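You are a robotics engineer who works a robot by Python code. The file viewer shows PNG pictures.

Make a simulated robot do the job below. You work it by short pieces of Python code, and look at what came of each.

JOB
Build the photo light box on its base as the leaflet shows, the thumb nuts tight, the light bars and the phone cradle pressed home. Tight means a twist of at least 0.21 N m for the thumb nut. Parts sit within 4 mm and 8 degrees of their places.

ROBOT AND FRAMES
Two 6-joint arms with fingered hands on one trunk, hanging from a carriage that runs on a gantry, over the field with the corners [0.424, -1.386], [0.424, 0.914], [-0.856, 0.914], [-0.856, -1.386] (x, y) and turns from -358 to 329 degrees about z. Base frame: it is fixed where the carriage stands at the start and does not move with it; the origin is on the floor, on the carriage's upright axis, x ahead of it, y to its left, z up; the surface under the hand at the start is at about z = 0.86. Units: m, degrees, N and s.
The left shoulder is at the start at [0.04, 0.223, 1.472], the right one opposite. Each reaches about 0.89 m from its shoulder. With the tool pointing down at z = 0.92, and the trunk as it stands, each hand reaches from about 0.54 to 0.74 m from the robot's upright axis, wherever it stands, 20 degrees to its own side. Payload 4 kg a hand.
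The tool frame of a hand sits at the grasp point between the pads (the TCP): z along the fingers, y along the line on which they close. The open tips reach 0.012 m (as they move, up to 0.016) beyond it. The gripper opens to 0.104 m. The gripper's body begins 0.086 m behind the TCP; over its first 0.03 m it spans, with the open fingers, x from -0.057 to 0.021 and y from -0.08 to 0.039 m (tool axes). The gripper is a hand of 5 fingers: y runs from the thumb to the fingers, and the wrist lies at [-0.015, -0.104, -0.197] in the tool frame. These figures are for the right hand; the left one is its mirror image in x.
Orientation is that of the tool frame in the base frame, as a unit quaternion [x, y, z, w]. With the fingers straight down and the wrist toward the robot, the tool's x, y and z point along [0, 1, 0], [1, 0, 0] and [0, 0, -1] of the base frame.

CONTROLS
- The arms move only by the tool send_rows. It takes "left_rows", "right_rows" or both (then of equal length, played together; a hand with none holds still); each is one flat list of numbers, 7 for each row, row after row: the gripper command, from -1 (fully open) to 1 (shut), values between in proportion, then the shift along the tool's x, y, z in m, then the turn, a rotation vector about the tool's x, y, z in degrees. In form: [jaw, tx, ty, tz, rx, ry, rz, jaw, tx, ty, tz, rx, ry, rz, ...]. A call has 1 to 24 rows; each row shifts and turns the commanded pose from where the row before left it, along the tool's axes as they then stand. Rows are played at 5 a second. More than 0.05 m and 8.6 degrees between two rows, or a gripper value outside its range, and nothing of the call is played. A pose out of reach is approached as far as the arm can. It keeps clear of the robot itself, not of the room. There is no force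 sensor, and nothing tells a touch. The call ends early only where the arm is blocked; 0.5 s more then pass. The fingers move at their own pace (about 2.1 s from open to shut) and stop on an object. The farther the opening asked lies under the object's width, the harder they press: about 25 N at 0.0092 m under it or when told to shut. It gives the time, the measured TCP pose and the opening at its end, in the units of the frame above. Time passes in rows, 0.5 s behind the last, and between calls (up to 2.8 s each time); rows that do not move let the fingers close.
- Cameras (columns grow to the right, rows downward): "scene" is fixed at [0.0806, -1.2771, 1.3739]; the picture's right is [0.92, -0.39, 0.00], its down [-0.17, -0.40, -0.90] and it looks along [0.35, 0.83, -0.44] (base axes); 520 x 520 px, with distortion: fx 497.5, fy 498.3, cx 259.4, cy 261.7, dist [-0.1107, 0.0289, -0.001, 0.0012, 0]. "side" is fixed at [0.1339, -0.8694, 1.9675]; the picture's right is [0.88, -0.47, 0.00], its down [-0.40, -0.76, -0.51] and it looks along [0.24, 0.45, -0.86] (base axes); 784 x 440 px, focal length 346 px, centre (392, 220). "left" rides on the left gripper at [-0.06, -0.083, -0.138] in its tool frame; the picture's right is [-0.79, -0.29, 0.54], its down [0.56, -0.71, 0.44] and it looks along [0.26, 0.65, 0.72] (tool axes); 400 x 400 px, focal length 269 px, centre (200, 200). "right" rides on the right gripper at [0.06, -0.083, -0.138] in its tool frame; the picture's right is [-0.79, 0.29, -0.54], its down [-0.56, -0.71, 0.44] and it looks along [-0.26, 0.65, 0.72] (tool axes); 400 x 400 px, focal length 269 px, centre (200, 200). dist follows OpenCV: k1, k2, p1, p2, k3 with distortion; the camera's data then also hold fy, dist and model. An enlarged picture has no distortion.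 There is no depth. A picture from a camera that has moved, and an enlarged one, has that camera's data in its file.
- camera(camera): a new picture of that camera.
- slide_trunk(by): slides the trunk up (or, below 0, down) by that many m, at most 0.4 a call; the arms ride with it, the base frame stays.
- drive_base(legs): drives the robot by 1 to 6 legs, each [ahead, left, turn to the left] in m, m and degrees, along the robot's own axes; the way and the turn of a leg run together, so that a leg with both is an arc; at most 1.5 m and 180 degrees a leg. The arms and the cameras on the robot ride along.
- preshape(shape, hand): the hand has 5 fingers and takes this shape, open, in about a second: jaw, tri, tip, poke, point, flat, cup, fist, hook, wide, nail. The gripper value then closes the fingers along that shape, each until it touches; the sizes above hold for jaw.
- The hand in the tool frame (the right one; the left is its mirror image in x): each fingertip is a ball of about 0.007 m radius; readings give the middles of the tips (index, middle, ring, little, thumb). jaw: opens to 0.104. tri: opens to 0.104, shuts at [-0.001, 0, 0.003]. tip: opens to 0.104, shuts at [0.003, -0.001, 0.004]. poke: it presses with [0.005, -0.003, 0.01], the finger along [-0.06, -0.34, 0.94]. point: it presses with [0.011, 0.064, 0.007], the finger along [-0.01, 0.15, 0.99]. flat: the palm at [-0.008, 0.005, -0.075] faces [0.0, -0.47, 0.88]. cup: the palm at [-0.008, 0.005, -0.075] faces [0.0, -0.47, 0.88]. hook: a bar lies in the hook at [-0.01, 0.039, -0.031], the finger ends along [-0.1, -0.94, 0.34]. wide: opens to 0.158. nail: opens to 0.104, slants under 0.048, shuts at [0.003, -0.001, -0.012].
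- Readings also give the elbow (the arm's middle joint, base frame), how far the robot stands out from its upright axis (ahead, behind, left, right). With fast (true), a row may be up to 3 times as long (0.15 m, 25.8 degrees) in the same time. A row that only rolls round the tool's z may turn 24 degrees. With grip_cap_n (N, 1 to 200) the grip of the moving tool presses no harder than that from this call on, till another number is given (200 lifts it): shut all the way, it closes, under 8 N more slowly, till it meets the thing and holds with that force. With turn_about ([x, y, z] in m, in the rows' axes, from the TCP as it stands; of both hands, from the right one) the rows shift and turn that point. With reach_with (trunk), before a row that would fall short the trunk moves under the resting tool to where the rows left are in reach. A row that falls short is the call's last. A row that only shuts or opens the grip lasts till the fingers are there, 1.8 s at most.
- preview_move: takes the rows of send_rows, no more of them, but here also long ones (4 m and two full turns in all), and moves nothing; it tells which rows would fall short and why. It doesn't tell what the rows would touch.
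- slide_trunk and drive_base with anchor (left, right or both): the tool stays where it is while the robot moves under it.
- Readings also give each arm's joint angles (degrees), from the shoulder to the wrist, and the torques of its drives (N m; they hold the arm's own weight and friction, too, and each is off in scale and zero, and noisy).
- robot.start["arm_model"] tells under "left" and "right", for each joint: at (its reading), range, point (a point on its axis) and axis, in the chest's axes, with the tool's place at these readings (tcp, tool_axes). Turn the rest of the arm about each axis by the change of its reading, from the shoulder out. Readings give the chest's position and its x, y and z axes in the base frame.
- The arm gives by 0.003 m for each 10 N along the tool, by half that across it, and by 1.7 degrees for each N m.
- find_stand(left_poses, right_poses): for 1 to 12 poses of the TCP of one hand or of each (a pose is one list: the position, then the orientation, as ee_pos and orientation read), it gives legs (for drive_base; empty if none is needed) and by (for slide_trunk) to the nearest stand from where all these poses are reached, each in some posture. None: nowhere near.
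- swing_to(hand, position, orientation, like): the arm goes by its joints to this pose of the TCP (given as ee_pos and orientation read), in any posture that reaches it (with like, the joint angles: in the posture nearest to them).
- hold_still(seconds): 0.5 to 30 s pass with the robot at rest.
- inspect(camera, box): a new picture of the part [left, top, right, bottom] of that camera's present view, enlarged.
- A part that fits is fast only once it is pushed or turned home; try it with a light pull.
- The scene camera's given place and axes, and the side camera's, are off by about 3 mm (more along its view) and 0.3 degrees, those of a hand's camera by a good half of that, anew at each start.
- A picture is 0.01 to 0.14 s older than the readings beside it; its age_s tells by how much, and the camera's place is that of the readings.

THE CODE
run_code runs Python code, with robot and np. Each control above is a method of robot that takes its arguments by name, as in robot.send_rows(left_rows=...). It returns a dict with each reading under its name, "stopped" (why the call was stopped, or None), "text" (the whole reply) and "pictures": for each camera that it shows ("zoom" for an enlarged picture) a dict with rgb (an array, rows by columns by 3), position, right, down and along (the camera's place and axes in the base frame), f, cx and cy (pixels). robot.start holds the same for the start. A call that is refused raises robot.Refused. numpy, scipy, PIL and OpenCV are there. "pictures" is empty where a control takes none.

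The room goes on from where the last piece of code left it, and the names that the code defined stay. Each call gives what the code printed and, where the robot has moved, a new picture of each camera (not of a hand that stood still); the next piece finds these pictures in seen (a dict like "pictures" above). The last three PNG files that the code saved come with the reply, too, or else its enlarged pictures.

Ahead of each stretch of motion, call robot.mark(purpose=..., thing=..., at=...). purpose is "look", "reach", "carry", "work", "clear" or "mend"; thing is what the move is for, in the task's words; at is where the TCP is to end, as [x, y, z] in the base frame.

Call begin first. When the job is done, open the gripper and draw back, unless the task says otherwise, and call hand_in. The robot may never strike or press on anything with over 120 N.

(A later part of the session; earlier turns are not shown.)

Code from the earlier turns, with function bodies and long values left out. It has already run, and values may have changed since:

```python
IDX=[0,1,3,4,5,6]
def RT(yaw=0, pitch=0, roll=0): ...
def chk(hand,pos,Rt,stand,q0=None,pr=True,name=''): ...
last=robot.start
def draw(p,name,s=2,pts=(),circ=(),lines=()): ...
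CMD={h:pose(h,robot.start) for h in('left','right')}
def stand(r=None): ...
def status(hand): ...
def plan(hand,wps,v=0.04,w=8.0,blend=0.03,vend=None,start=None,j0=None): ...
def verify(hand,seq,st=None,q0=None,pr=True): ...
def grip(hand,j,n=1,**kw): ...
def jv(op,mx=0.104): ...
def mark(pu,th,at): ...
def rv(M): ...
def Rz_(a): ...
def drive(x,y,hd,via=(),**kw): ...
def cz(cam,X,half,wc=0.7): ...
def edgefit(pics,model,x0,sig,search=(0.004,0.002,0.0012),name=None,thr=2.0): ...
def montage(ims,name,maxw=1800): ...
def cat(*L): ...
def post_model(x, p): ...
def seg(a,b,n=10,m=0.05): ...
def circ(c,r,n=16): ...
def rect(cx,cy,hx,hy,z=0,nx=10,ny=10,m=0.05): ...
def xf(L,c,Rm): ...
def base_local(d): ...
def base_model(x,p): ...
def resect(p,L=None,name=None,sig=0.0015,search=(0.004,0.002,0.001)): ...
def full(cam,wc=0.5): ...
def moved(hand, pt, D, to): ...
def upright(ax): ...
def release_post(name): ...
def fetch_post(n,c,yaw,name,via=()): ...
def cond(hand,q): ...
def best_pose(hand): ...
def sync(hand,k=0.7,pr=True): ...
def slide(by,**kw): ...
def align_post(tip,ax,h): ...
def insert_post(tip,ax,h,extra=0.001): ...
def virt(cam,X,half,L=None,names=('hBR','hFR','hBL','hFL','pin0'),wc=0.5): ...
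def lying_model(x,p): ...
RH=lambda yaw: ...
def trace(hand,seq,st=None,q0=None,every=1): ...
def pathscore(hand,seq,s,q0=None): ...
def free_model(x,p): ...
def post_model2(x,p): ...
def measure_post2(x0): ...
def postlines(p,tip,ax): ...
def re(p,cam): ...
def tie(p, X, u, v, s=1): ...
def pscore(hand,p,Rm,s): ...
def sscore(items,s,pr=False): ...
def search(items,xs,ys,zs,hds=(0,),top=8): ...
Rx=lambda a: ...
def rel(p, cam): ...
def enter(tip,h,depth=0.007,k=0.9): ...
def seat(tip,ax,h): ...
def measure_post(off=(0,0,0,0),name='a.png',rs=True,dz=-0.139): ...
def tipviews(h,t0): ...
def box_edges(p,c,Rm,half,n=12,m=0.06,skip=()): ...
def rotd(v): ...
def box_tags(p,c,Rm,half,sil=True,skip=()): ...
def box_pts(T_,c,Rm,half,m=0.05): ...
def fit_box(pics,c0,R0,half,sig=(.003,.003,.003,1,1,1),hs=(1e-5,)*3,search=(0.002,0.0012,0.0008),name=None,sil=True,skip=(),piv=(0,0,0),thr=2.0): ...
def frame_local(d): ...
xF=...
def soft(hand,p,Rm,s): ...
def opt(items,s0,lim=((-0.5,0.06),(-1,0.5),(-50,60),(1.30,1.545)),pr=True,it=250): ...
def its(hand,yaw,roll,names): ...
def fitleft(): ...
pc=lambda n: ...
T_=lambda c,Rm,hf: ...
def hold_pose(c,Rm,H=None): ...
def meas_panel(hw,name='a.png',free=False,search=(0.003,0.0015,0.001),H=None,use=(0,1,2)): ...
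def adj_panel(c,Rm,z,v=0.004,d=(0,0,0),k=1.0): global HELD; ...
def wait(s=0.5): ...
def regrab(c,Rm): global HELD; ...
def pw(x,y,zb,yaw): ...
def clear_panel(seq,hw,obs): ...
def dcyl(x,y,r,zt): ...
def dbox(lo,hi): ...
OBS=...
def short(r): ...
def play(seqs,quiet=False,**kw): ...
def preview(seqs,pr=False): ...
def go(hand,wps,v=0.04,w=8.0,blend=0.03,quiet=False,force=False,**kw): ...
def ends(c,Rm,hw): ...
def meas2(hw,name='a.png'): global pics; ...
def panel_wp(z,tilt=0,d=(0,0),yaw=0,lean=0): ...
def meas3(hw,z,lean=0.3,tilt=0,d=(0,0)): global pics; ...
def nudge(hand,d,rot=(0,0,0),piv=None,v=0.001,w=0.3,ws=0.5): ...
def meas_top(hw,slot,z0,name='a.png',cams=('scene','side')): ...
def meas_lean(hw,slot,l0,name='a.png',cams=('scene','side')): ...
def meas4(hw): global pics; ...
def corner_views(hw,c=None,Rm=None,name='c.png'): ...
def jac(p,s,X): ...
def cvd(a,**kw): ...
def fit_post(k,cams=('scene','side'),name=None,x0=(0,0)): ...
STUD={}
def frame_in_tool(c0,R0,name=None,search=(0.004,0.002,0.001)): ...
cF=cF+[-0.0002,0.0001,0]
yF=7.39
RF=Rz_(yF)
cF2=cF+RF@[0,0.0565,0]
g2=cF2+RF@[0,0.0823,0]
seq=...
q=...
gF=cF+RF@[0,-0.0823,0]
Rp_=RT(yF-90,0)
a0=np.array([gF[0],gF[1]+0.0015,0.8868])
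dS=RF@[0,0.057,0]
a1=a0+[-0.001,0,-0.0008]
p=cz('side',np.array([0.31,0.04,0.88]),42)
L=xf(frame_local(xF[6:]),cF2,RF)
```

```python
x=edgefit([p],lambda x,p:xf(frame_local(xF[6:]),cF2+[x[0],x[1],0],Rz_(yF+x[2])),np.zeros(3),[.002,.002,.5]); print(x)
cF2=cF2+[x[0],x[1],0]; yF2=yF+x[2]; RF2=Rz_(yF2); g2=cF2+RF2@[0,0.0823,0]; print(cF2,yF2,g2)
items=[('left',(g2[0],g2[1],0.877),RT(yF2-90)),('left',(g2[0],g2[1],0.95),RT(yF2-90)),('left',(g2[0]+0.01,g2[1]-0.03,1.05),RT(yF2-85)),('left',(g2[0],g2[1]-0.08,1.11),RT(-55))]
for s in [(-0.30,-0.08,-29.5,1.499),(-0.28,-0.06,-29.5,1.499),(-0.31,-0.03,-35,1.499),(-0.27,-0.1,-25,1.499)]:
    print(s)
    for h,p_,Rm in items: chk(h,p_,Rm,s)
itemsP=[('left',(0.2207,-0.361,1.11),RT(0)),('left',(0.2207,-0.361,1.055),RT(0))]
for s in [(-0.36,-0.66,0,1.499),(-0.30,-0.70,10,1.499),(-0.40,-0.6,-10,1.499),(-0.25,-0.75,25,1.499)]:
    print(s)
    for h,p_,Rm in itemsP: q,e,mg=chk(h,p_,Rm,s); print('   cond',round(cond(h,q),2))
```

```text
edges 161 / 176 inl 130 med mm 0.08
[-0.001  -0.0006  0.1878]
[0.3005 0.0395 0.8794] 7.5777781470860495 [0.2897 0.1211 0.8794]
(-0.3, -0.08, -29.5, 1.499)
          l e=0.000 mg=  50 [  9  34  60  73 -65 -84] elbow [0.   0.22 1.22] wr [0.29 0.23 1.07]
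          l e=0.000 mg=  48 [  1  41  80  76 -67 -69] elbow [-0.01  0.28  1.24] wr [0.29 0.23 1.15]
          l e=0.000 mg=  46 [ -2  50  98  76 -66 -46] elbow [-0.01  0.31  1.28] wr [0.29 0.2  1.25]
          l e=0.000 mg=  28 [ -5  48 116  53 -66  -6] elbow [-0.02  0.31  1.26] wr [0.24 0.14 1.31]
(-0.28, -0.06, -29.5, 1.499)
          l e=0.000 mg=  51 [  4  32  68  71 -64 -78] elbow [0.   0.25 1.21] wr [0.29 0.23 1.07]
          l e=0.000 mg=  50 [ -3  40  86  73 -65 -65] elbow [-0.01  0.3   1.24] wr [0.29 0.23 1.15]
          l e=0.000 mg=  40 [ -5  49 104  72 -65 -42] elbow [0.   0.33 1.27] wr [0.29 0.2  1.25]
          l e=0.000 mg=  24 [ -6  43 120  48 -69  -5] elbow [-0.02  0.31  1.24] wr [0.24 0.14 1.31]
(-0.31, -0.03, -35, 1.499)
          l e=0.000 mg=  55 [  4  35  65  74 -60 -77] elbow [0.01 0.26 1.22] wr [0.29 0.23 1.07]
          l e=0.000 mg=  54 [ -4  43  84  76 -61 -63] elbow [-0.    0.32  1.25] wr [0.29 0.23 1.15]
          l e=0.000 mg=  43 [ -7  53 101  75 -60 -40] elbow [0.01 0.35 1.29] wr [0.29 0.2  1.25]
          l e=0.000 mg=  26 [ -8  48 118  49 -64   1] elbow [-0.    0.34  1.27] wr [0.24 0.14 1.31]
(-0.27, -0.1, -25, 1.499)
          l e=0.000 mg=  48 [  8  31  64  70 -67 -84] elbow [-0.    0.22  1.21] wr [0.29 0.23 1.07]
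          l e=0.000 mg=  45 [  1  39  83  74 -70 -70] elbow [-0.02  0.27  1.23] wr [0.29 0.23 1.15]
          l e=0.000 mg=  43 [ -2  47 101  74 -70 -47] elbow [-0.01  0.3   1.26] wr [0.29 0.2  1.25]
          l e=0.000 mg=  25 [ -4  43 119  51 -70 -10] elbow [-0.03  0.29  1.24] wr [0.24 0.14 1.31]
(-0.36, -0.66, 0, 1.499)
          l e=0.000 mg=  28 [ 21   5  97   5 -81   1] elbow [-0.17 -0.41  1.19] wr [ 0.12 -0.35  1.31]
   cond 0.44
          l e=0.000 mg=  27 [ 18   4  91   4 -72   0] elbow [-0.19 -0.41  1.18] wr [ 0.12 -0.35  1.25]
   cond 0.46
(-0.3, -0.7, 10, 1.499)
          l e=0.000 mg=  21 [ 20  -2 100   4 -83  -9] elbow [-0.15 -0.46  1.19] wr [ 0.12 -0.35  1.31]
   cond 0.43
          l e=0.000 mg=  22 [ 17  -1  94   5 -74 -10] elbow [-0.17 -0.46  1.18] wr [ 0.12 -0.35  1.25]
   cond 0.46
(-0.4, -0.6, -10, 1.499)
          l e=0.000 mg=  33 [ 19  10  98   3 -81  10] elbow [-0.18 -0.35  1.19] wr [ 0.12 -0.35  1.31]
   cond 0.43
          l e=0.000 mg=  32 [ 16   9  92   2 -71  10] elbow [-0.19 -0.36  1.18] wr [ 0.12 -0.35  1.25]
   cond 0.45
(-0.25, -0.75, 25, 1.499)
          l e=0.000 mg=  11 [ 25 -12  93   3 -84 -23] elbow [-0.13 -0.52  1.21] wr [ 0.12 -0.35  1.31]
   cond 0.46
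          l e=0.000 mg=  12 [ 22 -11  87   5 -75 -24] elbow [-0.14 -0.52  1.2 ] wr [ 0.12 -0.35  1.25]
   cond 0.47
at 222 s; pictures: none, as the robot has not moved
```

```python
p0,R0=CMD['left']
mark('reach','top frame',(g2[0],g2[1],0.877))
go('left',[(p0+[0,-0.004,0.034],RT(yF2-90,2.5),jv(0.066))],v=0.012,quiet=True)
drive(-0.293,-0.118,-29.5)
c,Rm=frame_in_tool(cF2,RF2,'a.png')
```

```text
stand [ -0.2935  -0.1195 -29.472    1.4991] [[0.8706, -0.492, 0.0], [0.492, 0.8706, 0.0002], [-0.0001, -0.0002, 1.0]] [-0.2935, -0.1188, -29.3]
left pos [0.2899 0.1228 0.9192] err mm [-1.3  0.5 -1. ] rot err [ 0.    0.19 -0.24] open 0.0673 | stop None t 224.5
  q [1.7, 41.6, 0.0, 71.4, 77.2, -66.5, -76.5] tq [8.2, 11.84, -0.94, 6.52, -0.14, -0.18, 0.02] chest [-0.2935, -0.1195, 1.4991]
right pos [-0.3065 -0.5277  0.9316] err mm [-0.5  0.3 -0.4] rot err [ 0.06 -0.03 -0.03] open 0.0494 | stop None t 224.5
  q [-50.3, 15.4, 0.0, 114.8, -18.7, -33.6, 47.6] tq [-5.08, 3.28, 0.2, 7.07, -0.98, 0.43, -0.03] chest [-0.2935, -0.1195, 1.4991]
  edges 134 / 176 inl 109 med mm 0.13
fit [1.6 1.1 1.9] [0.15 0.28 0.29]
tips in frame coords [[-9.4, 43.0, 33.0], [9.3, 42.1, 33.0], [0.1, 124.0, 37.5]]
at 224 s; pictures: scene, right, left, side, a.png
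```

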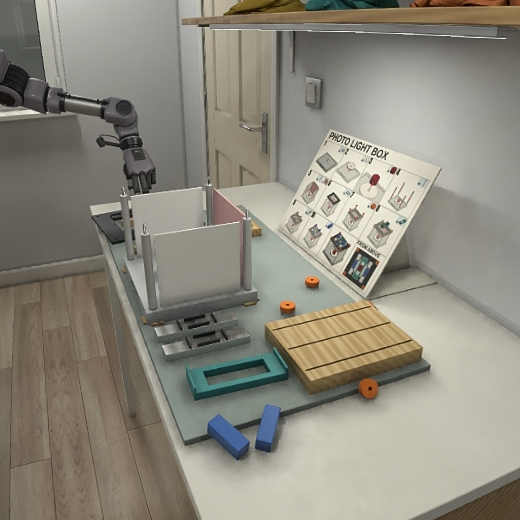

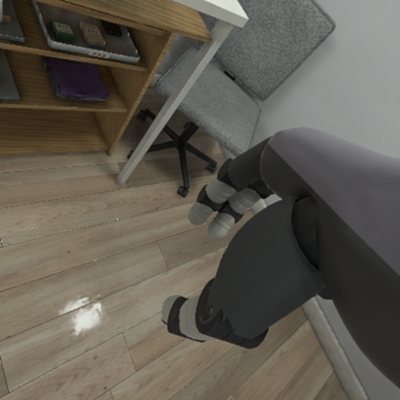

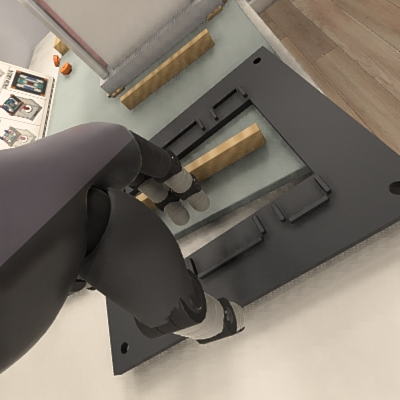

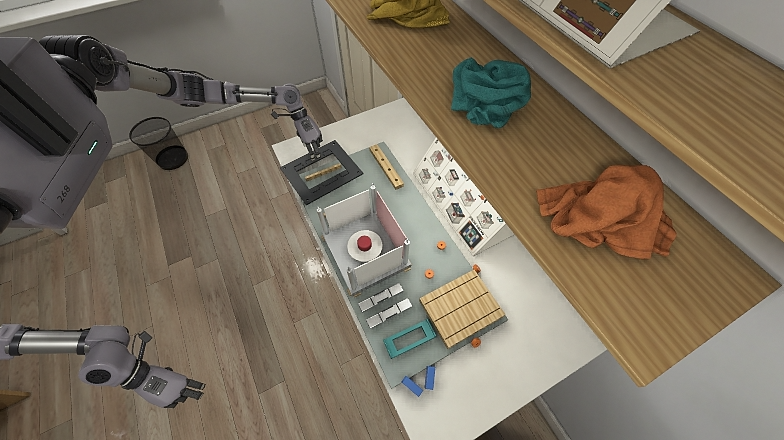

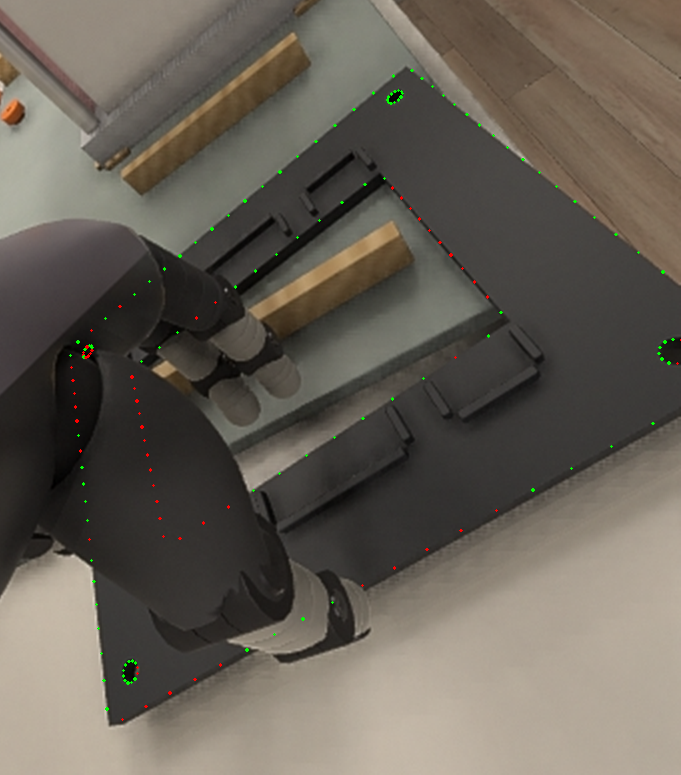

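```python
p0,R0=CMD['left']; RgF=RT(yF2-90+0.25,1.8)
go('left',[(p0+[0,-0.0005,-0.028],RgF,None,0.012),(p0+[0,-0.0005,-0.039],RgF,jv(0.065),0.005)],blend=0.001,quiet=True); status('left')
c,Rm=frame_in_tool(c,Rm)
grip('left',jv(0.040),2,grip_cap_n=20); print(last['left_fingertips'])
c,Rm=frame_in_tool(c,Rm,'a.png')
```

```text
left pos [0.2901 0.122  0.8804] err mm [-1.1  0.2 -0.8] rot err [-0.2   0.1  -0.37] open 0.065 | stop None t 226.0
  q [7.1, 37.3, 0.0, 59.3, 76.2, -65.8, -85.7] tq [8.57, 10.62, -0.97, 7.02, -0.15, -0.11, -0.01] chest [-0.2936, -0.119, 1.4991]
  edges 138 / 176 inl 125 med mm 0.13
fit [ 0.1 -0.7 -0.2] [ 0.08 -0.07  0.22]
tips in frame coords [[-9.0, 43.0, -5.4], [10.2, 43.9, -6.1], [0.4, 122.6, -2.5]]
left pos [0.2899 0.1221 0.8802] err mm [-1.3  0.3 -1. ] rot err [-0.2   0.1  -0.37] open 0.0466 | stop None t 227.5
  q [7.1, 37.3, 0.0, 59.3, 76.2, -65.7, -85.6] tq [8.96, 10.85, -0.7, 7.08, -0.08, -0.09, 0.01] chest [-0.2937, -0.119, 1.4991]
[[-0.0074, 0.0321, 0.0036], [0.0096, 0.0316, 0.0041], [0.0261, -0.007, -0.0631], [0.0422, -0.0098, -0.0673], [-0.0003, -0.0335, 0.0027]]
  edges 136 / 176 inl 128 med mm 0.11
fit [-0.2  0.3  0.3] [-0.09 -0.31  0.01]
tips in frame coords [[-6.8, 50.4, -4.9], [10.2, 50.8, -5.5], [0.6, 115.9, -2.1]]
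at 227 s; pictures: scene, left, side, a.png
```

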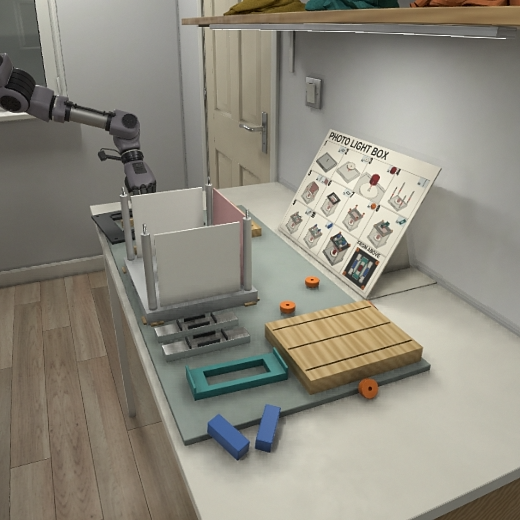

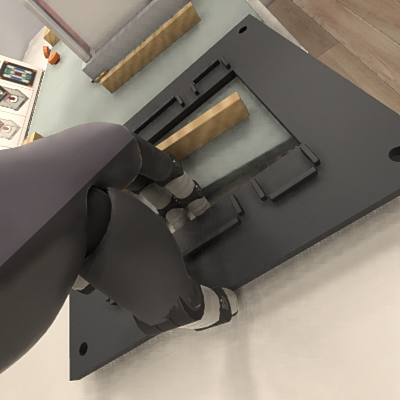

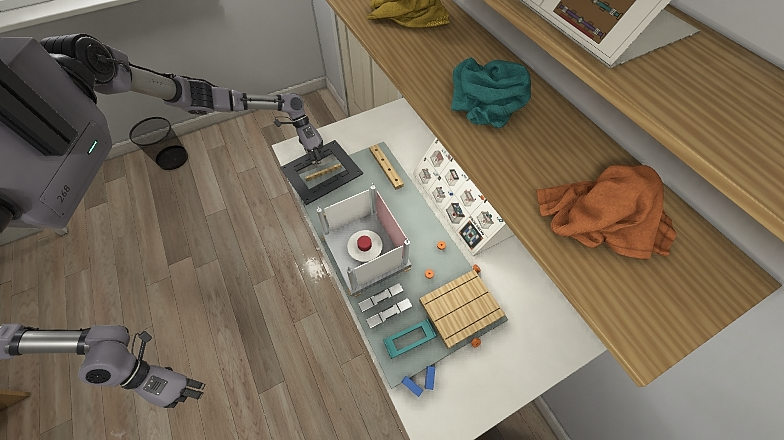

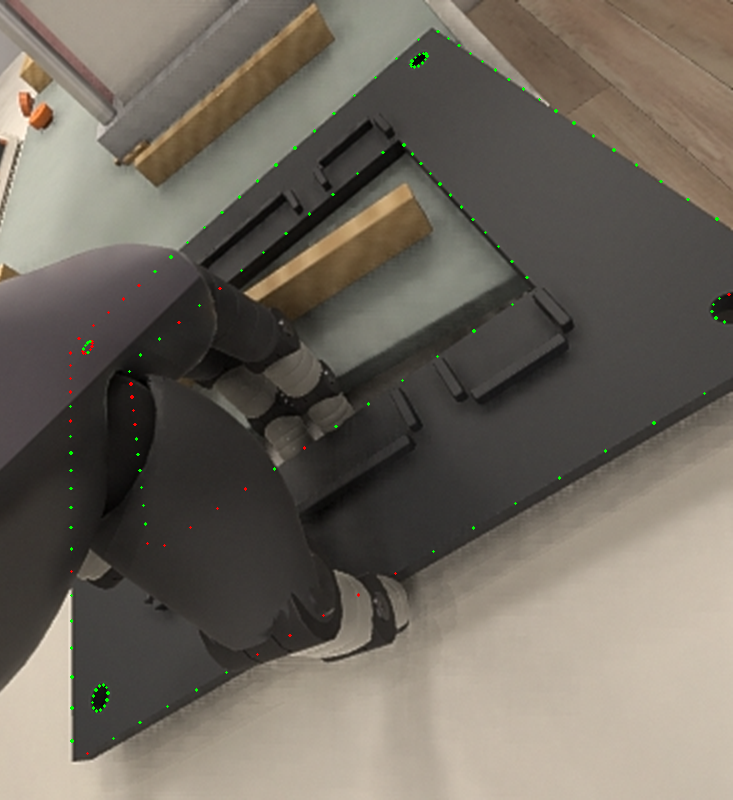

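```python
tq0=np.array(last['left_joint torques'])
mark('carry','top frame',(0.2207,-0.361,1.052))
p0,R0=CMD['left']
go('left',[(p0+[0,0,0.002],R0,jv(0.036),0.002),(p0+[0,0,0.02],R0,None,0.005)],blend=0.001,quiet=True,grip_cap_n=23); status('left'); print(last['left_fingertips'])
print(np.array(last['left_joint torques'])-tq0)
f=cz('left',CMD['left'][0],200,1.0); 
L=xf(frame_local(xF[6:]),c+[0,0,0.02],Rm); draw(f,'a.png',2,pts=L[0])
ps=cz('scene',np.array([0.19,0.0,0.89]),25); draw(ps,'b.png',1.5,pts=L[0])
```

```text
left pos [0.2898 0.1225 0.8993] err mm [-1.4  0.7 -1.9] rot err [ 0.26  0.13 -0.37] open 0.0454 | stop None t 229.0
  q [4.1, 39.3, 0.0, 66.0, 76.5, -66.1, -80.7] tq [9.3, 11.75, -0.55, 7.2, 0.14, -0.13, 0.04] chest [-0.2937, -0.119, 1.4991]
[[-0.0074, 0.0321, 0.0036], [0.0096, 0.0316, 0.0041], [0.0265, -0.0052, -0.0661], [0.0425, -0.0078, -0.0703], [-0.0001, -0.0324, 0.0027]]
[ 0.34  0.9   0.15  0.12  0.22 -0.04  0.03]
at 229 s; pictures: scene, left, side, a.png, b.png
```

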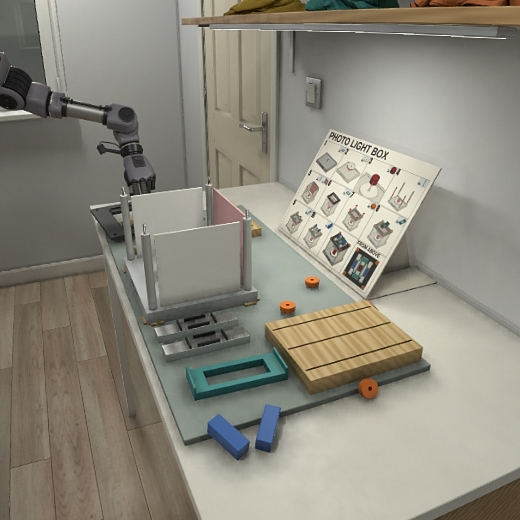

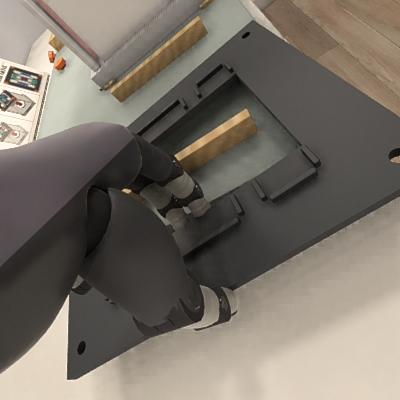

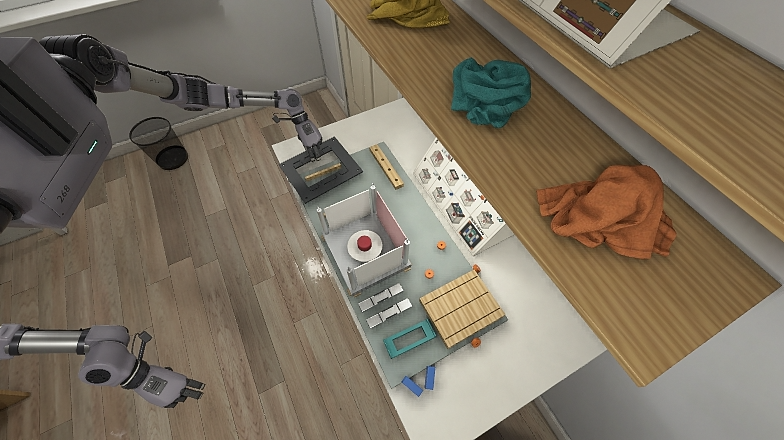

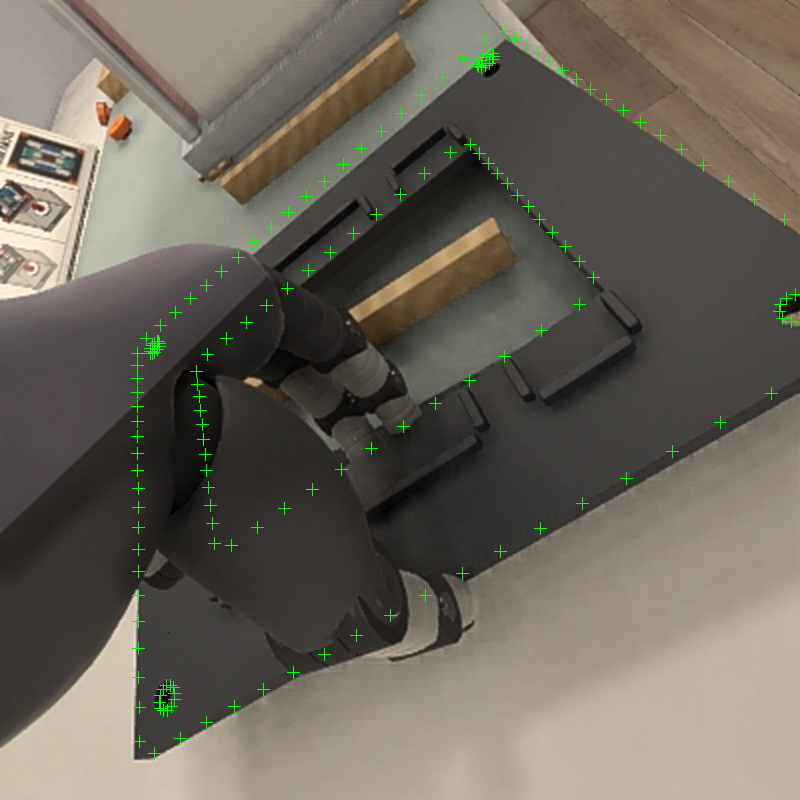

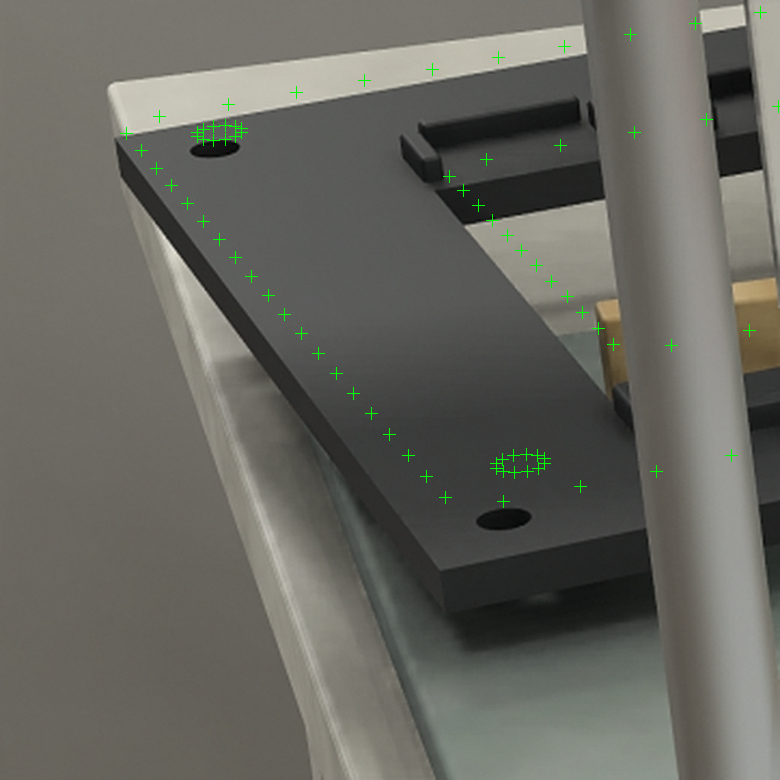

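```python
p_,R_=CMD['left']; piv=p_; D=rotd(RF2@[2.8,0,0]); c3=piv+D@(c+[-0.001,0,0.0195]-piv); R3=D@Rm
c3,R3=frame_in_tool(c3,R3,'a.png',search=(0.005,0.003,0.0015,0.001)); print(np.degrees(rv(RF2.T@R3)),c3)
wait(2.0)
c4,R4=frame_in_tool(c3,R3,search=(0.003,0.0015,0.001)); print(np.degrees(rv(RF2.T@R4)),c4)
```

```text
edges 137 / 176 inl 115 med mm 0.18
fit [ 1.6 -0.1  2.1] [-0.76  0.17 -0.52]
tips in frame coords [[-7.9, 50.2, -4.4], [9.1, 50.8, -4.8], [-0.9, 114.8, -3.9]]
[ 2.1871  0.1314 -0.0049] [0.3027 0.0402 0.899 ]
  edges 127 / 176 inl 120 med mm 0.11
fit [-0.4 -0.3 -0.1] [-0.18 -1.3   0.55]
tips in frame coords [[-7.0, 50.6, -3.8], [10.0, 51.0, -4.6], [0.7, 115.0, -3.1]]
[ 1.8407 -1.1269  0.5692] [0.3023 0.0399 0.8989]
at 231 s; pictures: scene, side, a.png
```

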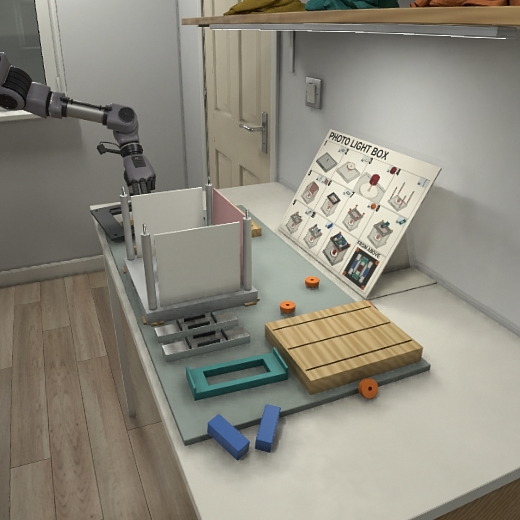

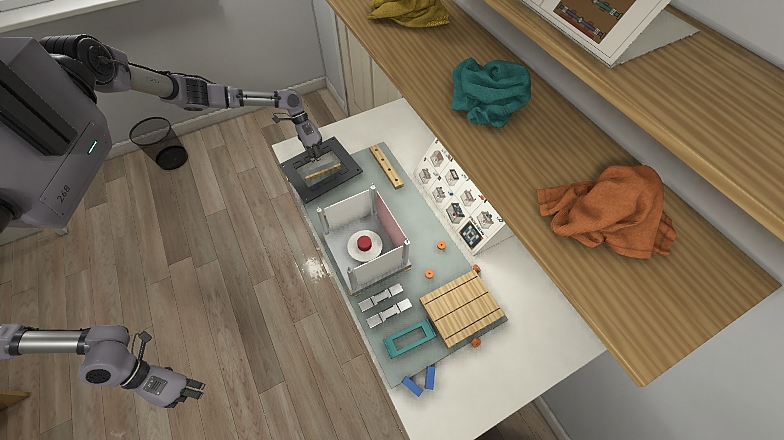

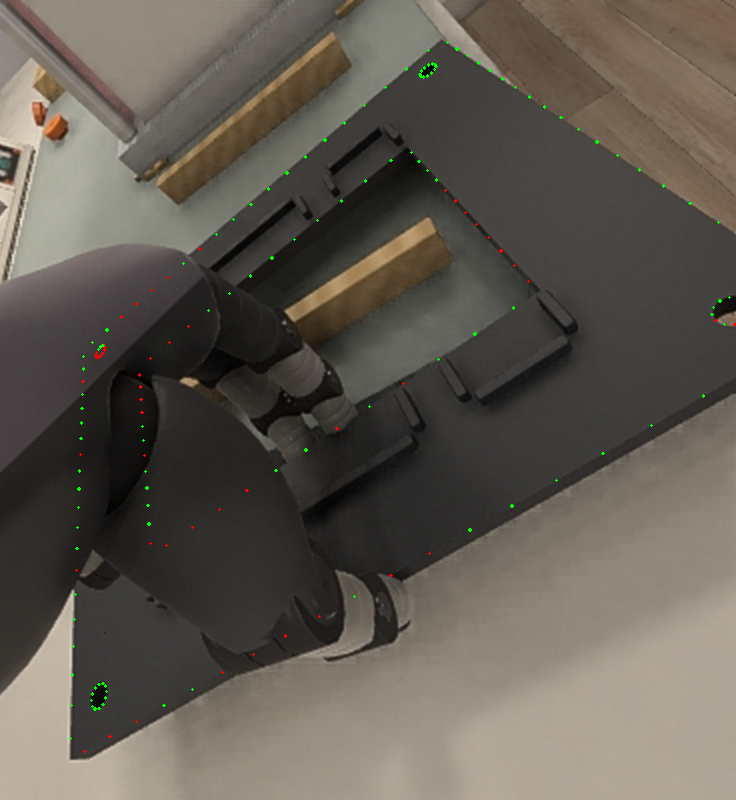

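```python
ps2=cz('scene',np.array([0.19,0.0,0.89]),25)
a=ps['rgb'].astype(int); b=ps2['rgb'].astype(int)
montage([draw(ps,None,1.5),draw(ps2,None,1.5)],'a.png',2000)
def fit_frame(c0,R0,cams=('scene','side'),name=None,search=(0.004,0.002,0.001),sig=(.003,.003,.003,1,1,1)):
    pics=[cz(cm,c0,{'scene':85,'side':50,'left':200}[cm],0.5) for cm in cams]
    x=edgefit(pics,lambda x,p:xf(frame_local(xF[6:]),c0+x[:3],rotd(x[3:])@R0),np.zeros(6),sig,name=name,search=search)
    return c0+x[:3],rotd(x[3:])@R0
c5,R5=fit_frame(c4,R4,name='b.png'); print(np.degrees(rv(RF2.T@R5)),c5)
```

```text
edges 80 / 176 inl 79 med mm 0.07
  edges 173 / 176 inl 143 med mm 0.09
[ 2.0458 -1.1865 -0.    ] [0.3001 0.0394 0.8953]
at 231 s; pictures: a.png, b.png
```

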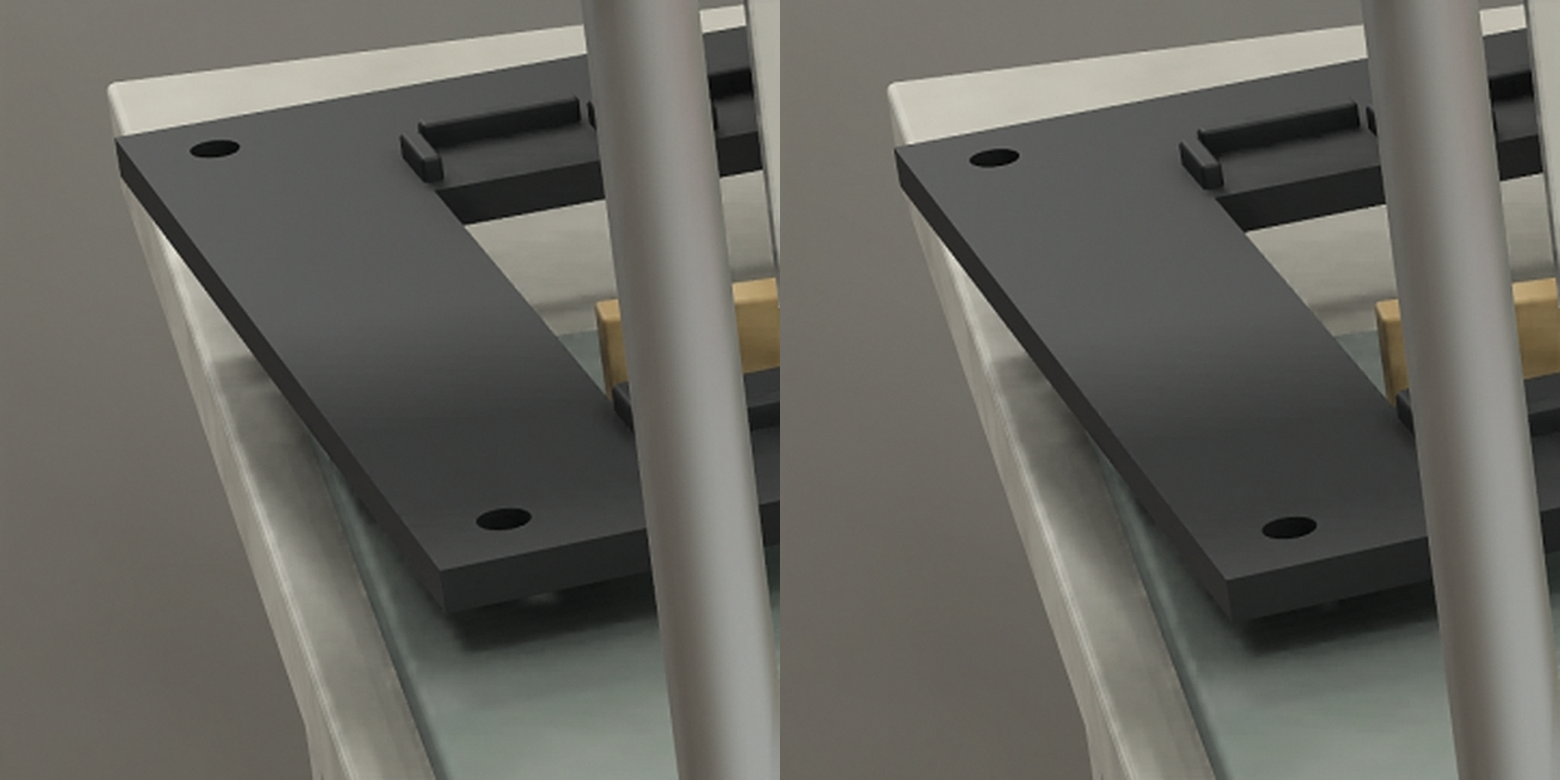

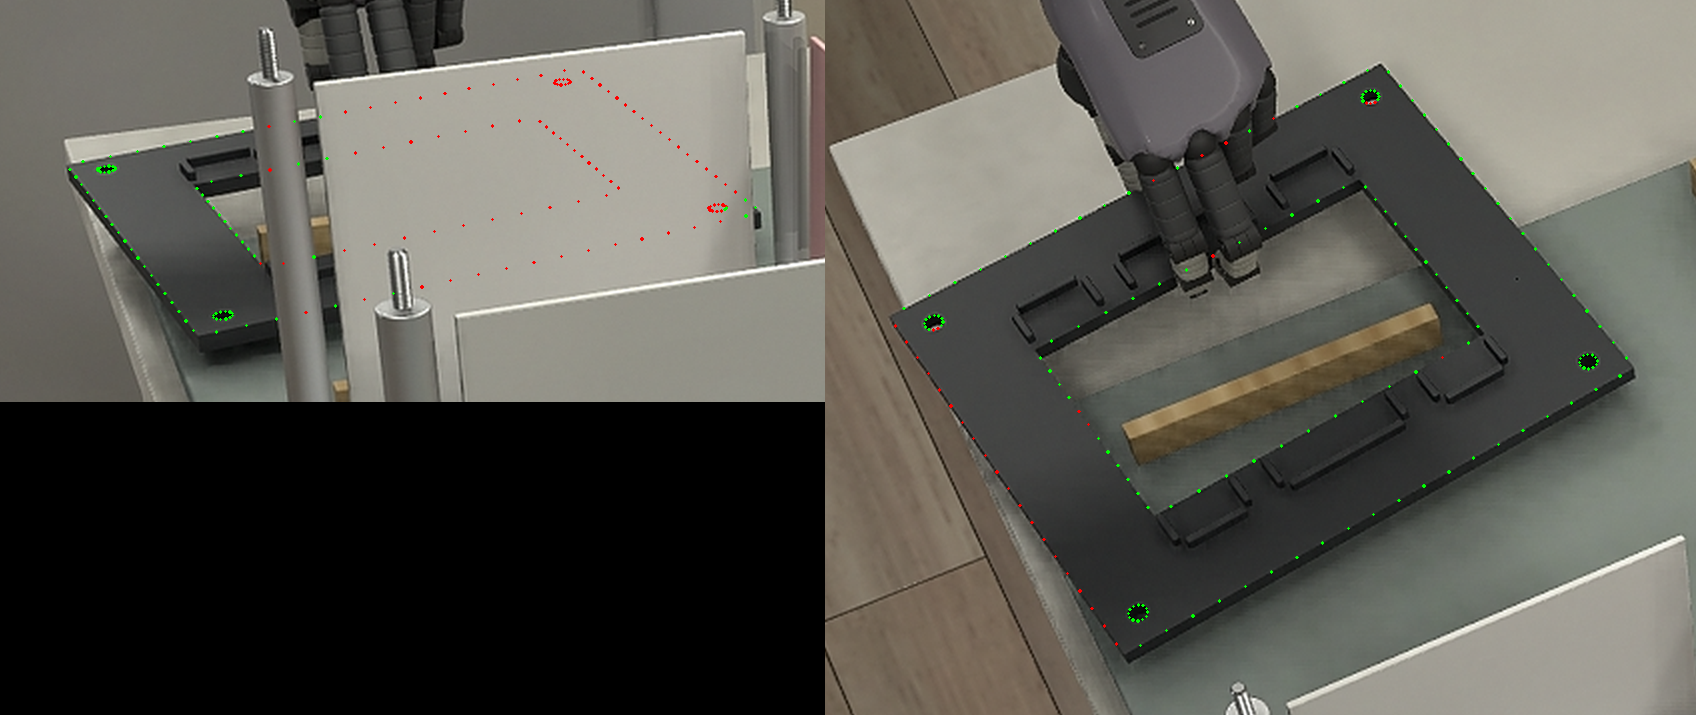

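```python
wait(1.5)
c6,R6=fit_frame(c5,R5,search=(0.003,0.0015,0.001)); print(np.degrees(rv(RF2.T@R6)),c6,last['left_fingertips'],last['clock'])
```

```text
edges 78 / 176 inl 76 med mm 0.06
  edges 173 / 176 inl 144 med mm 0.09
[ 2.0559 -1.2042  0.0184] [0.3001 0.0395 0.8953] [[-0.0074, 0.0321, 0.0036], [0.0096, 0.0316, 0.0041], [0.0267, -0.0045, -0.0662], [0.0433, -0.0079, -0.0706], [-0.0001, -0.0324, 0.0027]] 232.5
at 233 s; pictures: scene, side, 858_zoom.png, 859_zoom.png
```

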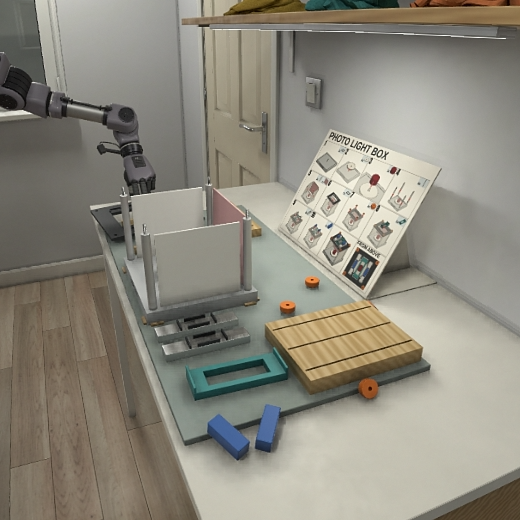

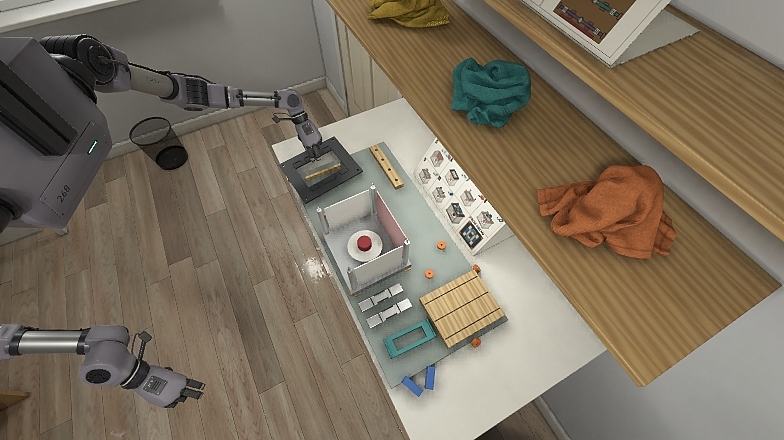

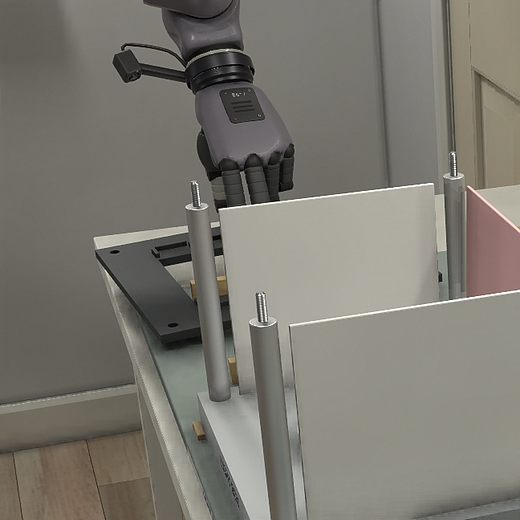

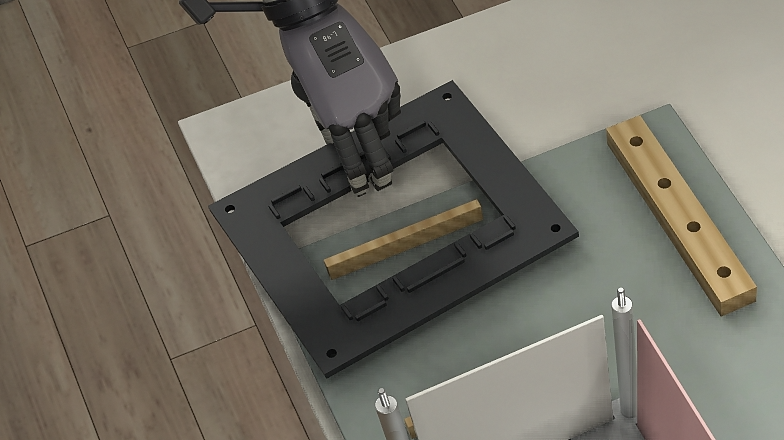

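```python
p_,R_=CMD['left']; HF=(R_.T@(c6-p_),R_.T@R6); print(HF)
def fpose(c,yaw,tilt=(0,0)):
    Rm=Rz_(yaw)@rotd([tilt[0],tilt[1],0]); Rh=Rm@HF[1].T; return np.array(c)-Rh@HF[0],Rh
cT=np.mean([STUD[k] for k in STUD],axis=0); print(cT)
sP=(-0.38,-0.62,-5); s0=stand()
pT,RTf=fpose((cT[0],cT[1],1.108),89.95)
D=Rz_(s0[2]-sP[2]); pE=D@(pT-[sP[0],sP[1],0])+[s0[0],s0[1],0]; RE=D@RTf; print(pT,pE)
wps=[fpose((0.302,0.035,0.955),yF2+1)+(None,0.014),fpose((0.345,-0.01,1.10),yF2+25),(pE,RE)]
seq=plan('left',wps,v=0.022,w=4,blend=0.05); verify('left',seq); r=preview({'left':seq},True)
w=9
for p1,R1,j in seq:
    cc=p1+R1@HF[0]; RR=R1@HF[1]; P_=np.array([cc+RR@[a*0.13,b*0.11,-0.008] for a in np.linspace(-1,1,27) for b in np.linspace(-1,1,23)])
    w=min(w,min(OBS[k](P_).min() for k in('pFL','pBL','w1','pk')))
print('clear',w)
assert r['text'].startswith('every') and w>0.02
play({'left':seq})
p_,R_=CMD['left']; c7,R7=fit_frame(p_+R_@HF[0],R_@HF[1],name='a.png'); print(c7,np.degrees(rv((R_@HF[1]).T@R7)))
```

```text
(array([-0.0024,  0.0829,  0.0033]), array([[ 0.9998,  0.0037, -0.0212],
       [ 0.0038, -1.    ,  0.0044],
       [-0.0211, -0.0045, -0.9998]]))
[ 0.3031 -0.3614  1.0649]
[ 0.2201 -0.3592  1.1109] [ 0.3604 -0.1302  1.1109]
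verify left rows 21 margin 29.3 err 0.0 min|q6| 50 max step 9 end q [ 19.   6.   0.  99.   4. -81.   6.]
every row is in reach
left fingertips at the last pose, as now bent (base frame): [[0.385, -0.151, 1.106], [0.392, -0.134, 1.106], [0.367, -0.102, 1.175], [0.371, -0.086, 1.179], [0.33, -0.117, 1.107]]
clear 0.030081359849638112
left pos [ 0.3591 -0.1295  1.1095] err mm [-1.3  0.7 -1.4] rot err [ 0.04  0.47 -0.35] open 0.0448 | stop None t 237.4
  q [19.5, 6.7, 0.0, 98.5, 4.7, -81.2, 5.9] tq [15.75, 2.86, -0.93, 11.18, -0.86, 1.06, 0.06] chest [-0.2938, -0.119, 1.4991]
  edges 175 / 176 inl 154 med mm 0.14
  edges 164 / 176 inl 138 med mm 0.12
[ 0.4347 -0.1653  1.1065] [ 1.1617 -0.6681  0.3958]
at 237 s; pictures: scene, left, side, a.png
```

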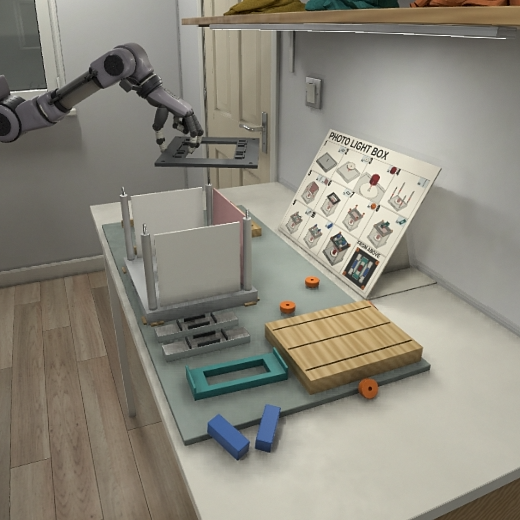

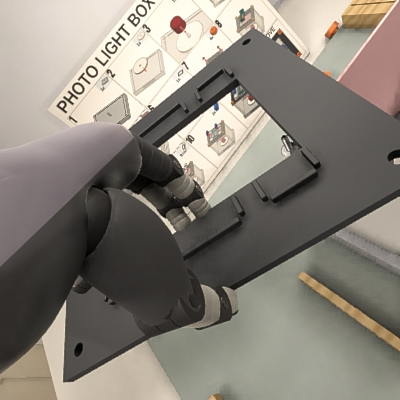

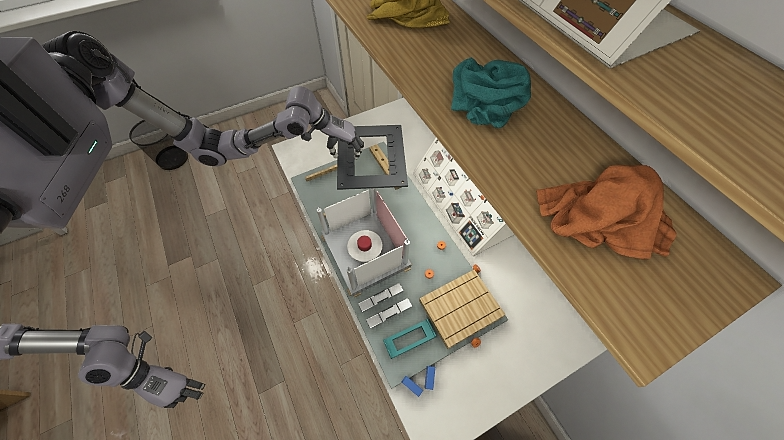

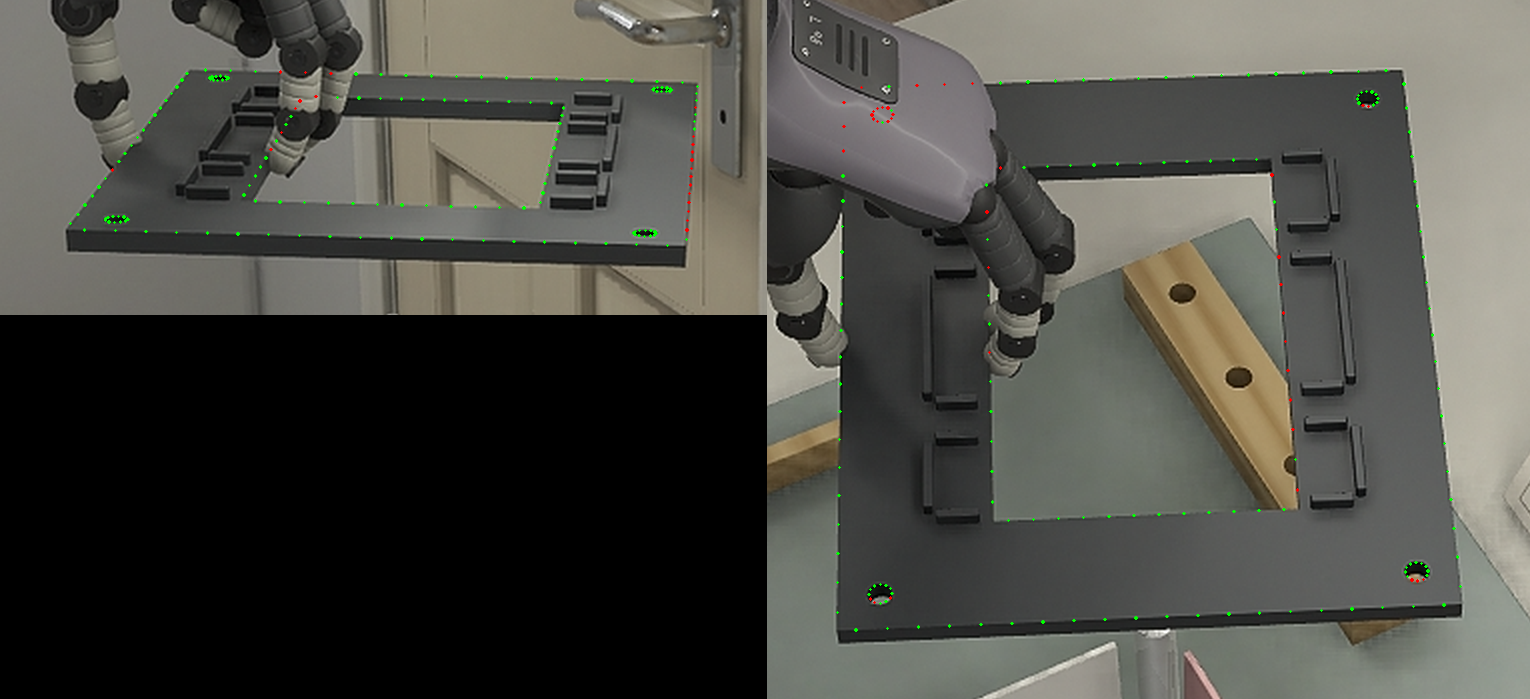

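```python
p_,R_=CMD['left']; HF=(R_.T@(c7-p_),R_.T@R7)
drive(*sP); wait(0.5)
p_,R_=CMD['left']; c7,R7=fit_frame(p_+R_@HF[0],R_@HF[1],name='a.png',search=(0.006,0.003,0.0015,0.001)); print(c7,np.degrees(rv((R_@HF[1]).T@R7)))
def holes_vs(c,Rm):
    for k,(a,b) in {'hFL':(1,1),'hBL':(1,-1),'hFR':(-1,1),'hBR':(-1,-1)}.items():
        print(k,np.round((c+Rm@[a*0.1149,b*0.0948,-0.008]-STUD[k])*1e3,1),end='  ')
    print('rot',np.round(np.degrees(rv(Rm@Rz_(-89.95))),2))
holes_vs(c7,R7)
```

```text
stand [-0.3802 -0.6228 -4.6575  1.4987] [[0.9967, -0.0812, -0.0003], [0.0812, 0.9967, 0.0001], [0.0003, -0.0001, 1.0]] [-0.3789, -0.625, -4.7]
left pos [ 0.2171 -0.3582  1.1093] err mm [-1.2  0.1 -1.2] rot err [-0.1   0.41 -0.35] open 0.0448 | stop None t 240.5
  q [19.5, 6.7, 0.0, 98.4, 4.7, -81.1, 5.9] tq [15.77, 3.39, -0.62, 11.44, -0.72, 0.95, 0.09] chest [-0.3802, -0.6228, 1.4987]
right pos [-0.219  -0.9987  0.9301] err mm [ 0.7  0.4 -1.4] rot err [0.08 0.11 0.16] open 0.0494 | stop None t 240.5
  q [-50.3, 15.5, 0.0, 114.8, -18.6, -33.6, 47.6] tq [-5.37, 3.03, 0.18, 6.71, -1.08, 0.55, 0.06] chest [-0.3802, -0.6228, 1.4987]
  edges 172 / 176 inl 161 med mm 0.07
  edges 156 / 176 inl 133 med mm 0.07
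[ 0.302  -0.3589  1.1056] [ 0.3934  0.8784 -0.0752]
hFL [-2.2  1.7 34.7]  hBL [-2.7  3.9 29.6]  hFR [ 0.2  1.3 35.8]  hBR [-0.2  3.4 30.8]  rot [-0.2   1.56  0.67]
at 241 s; pictures: scene, right, left, side, a.png
```

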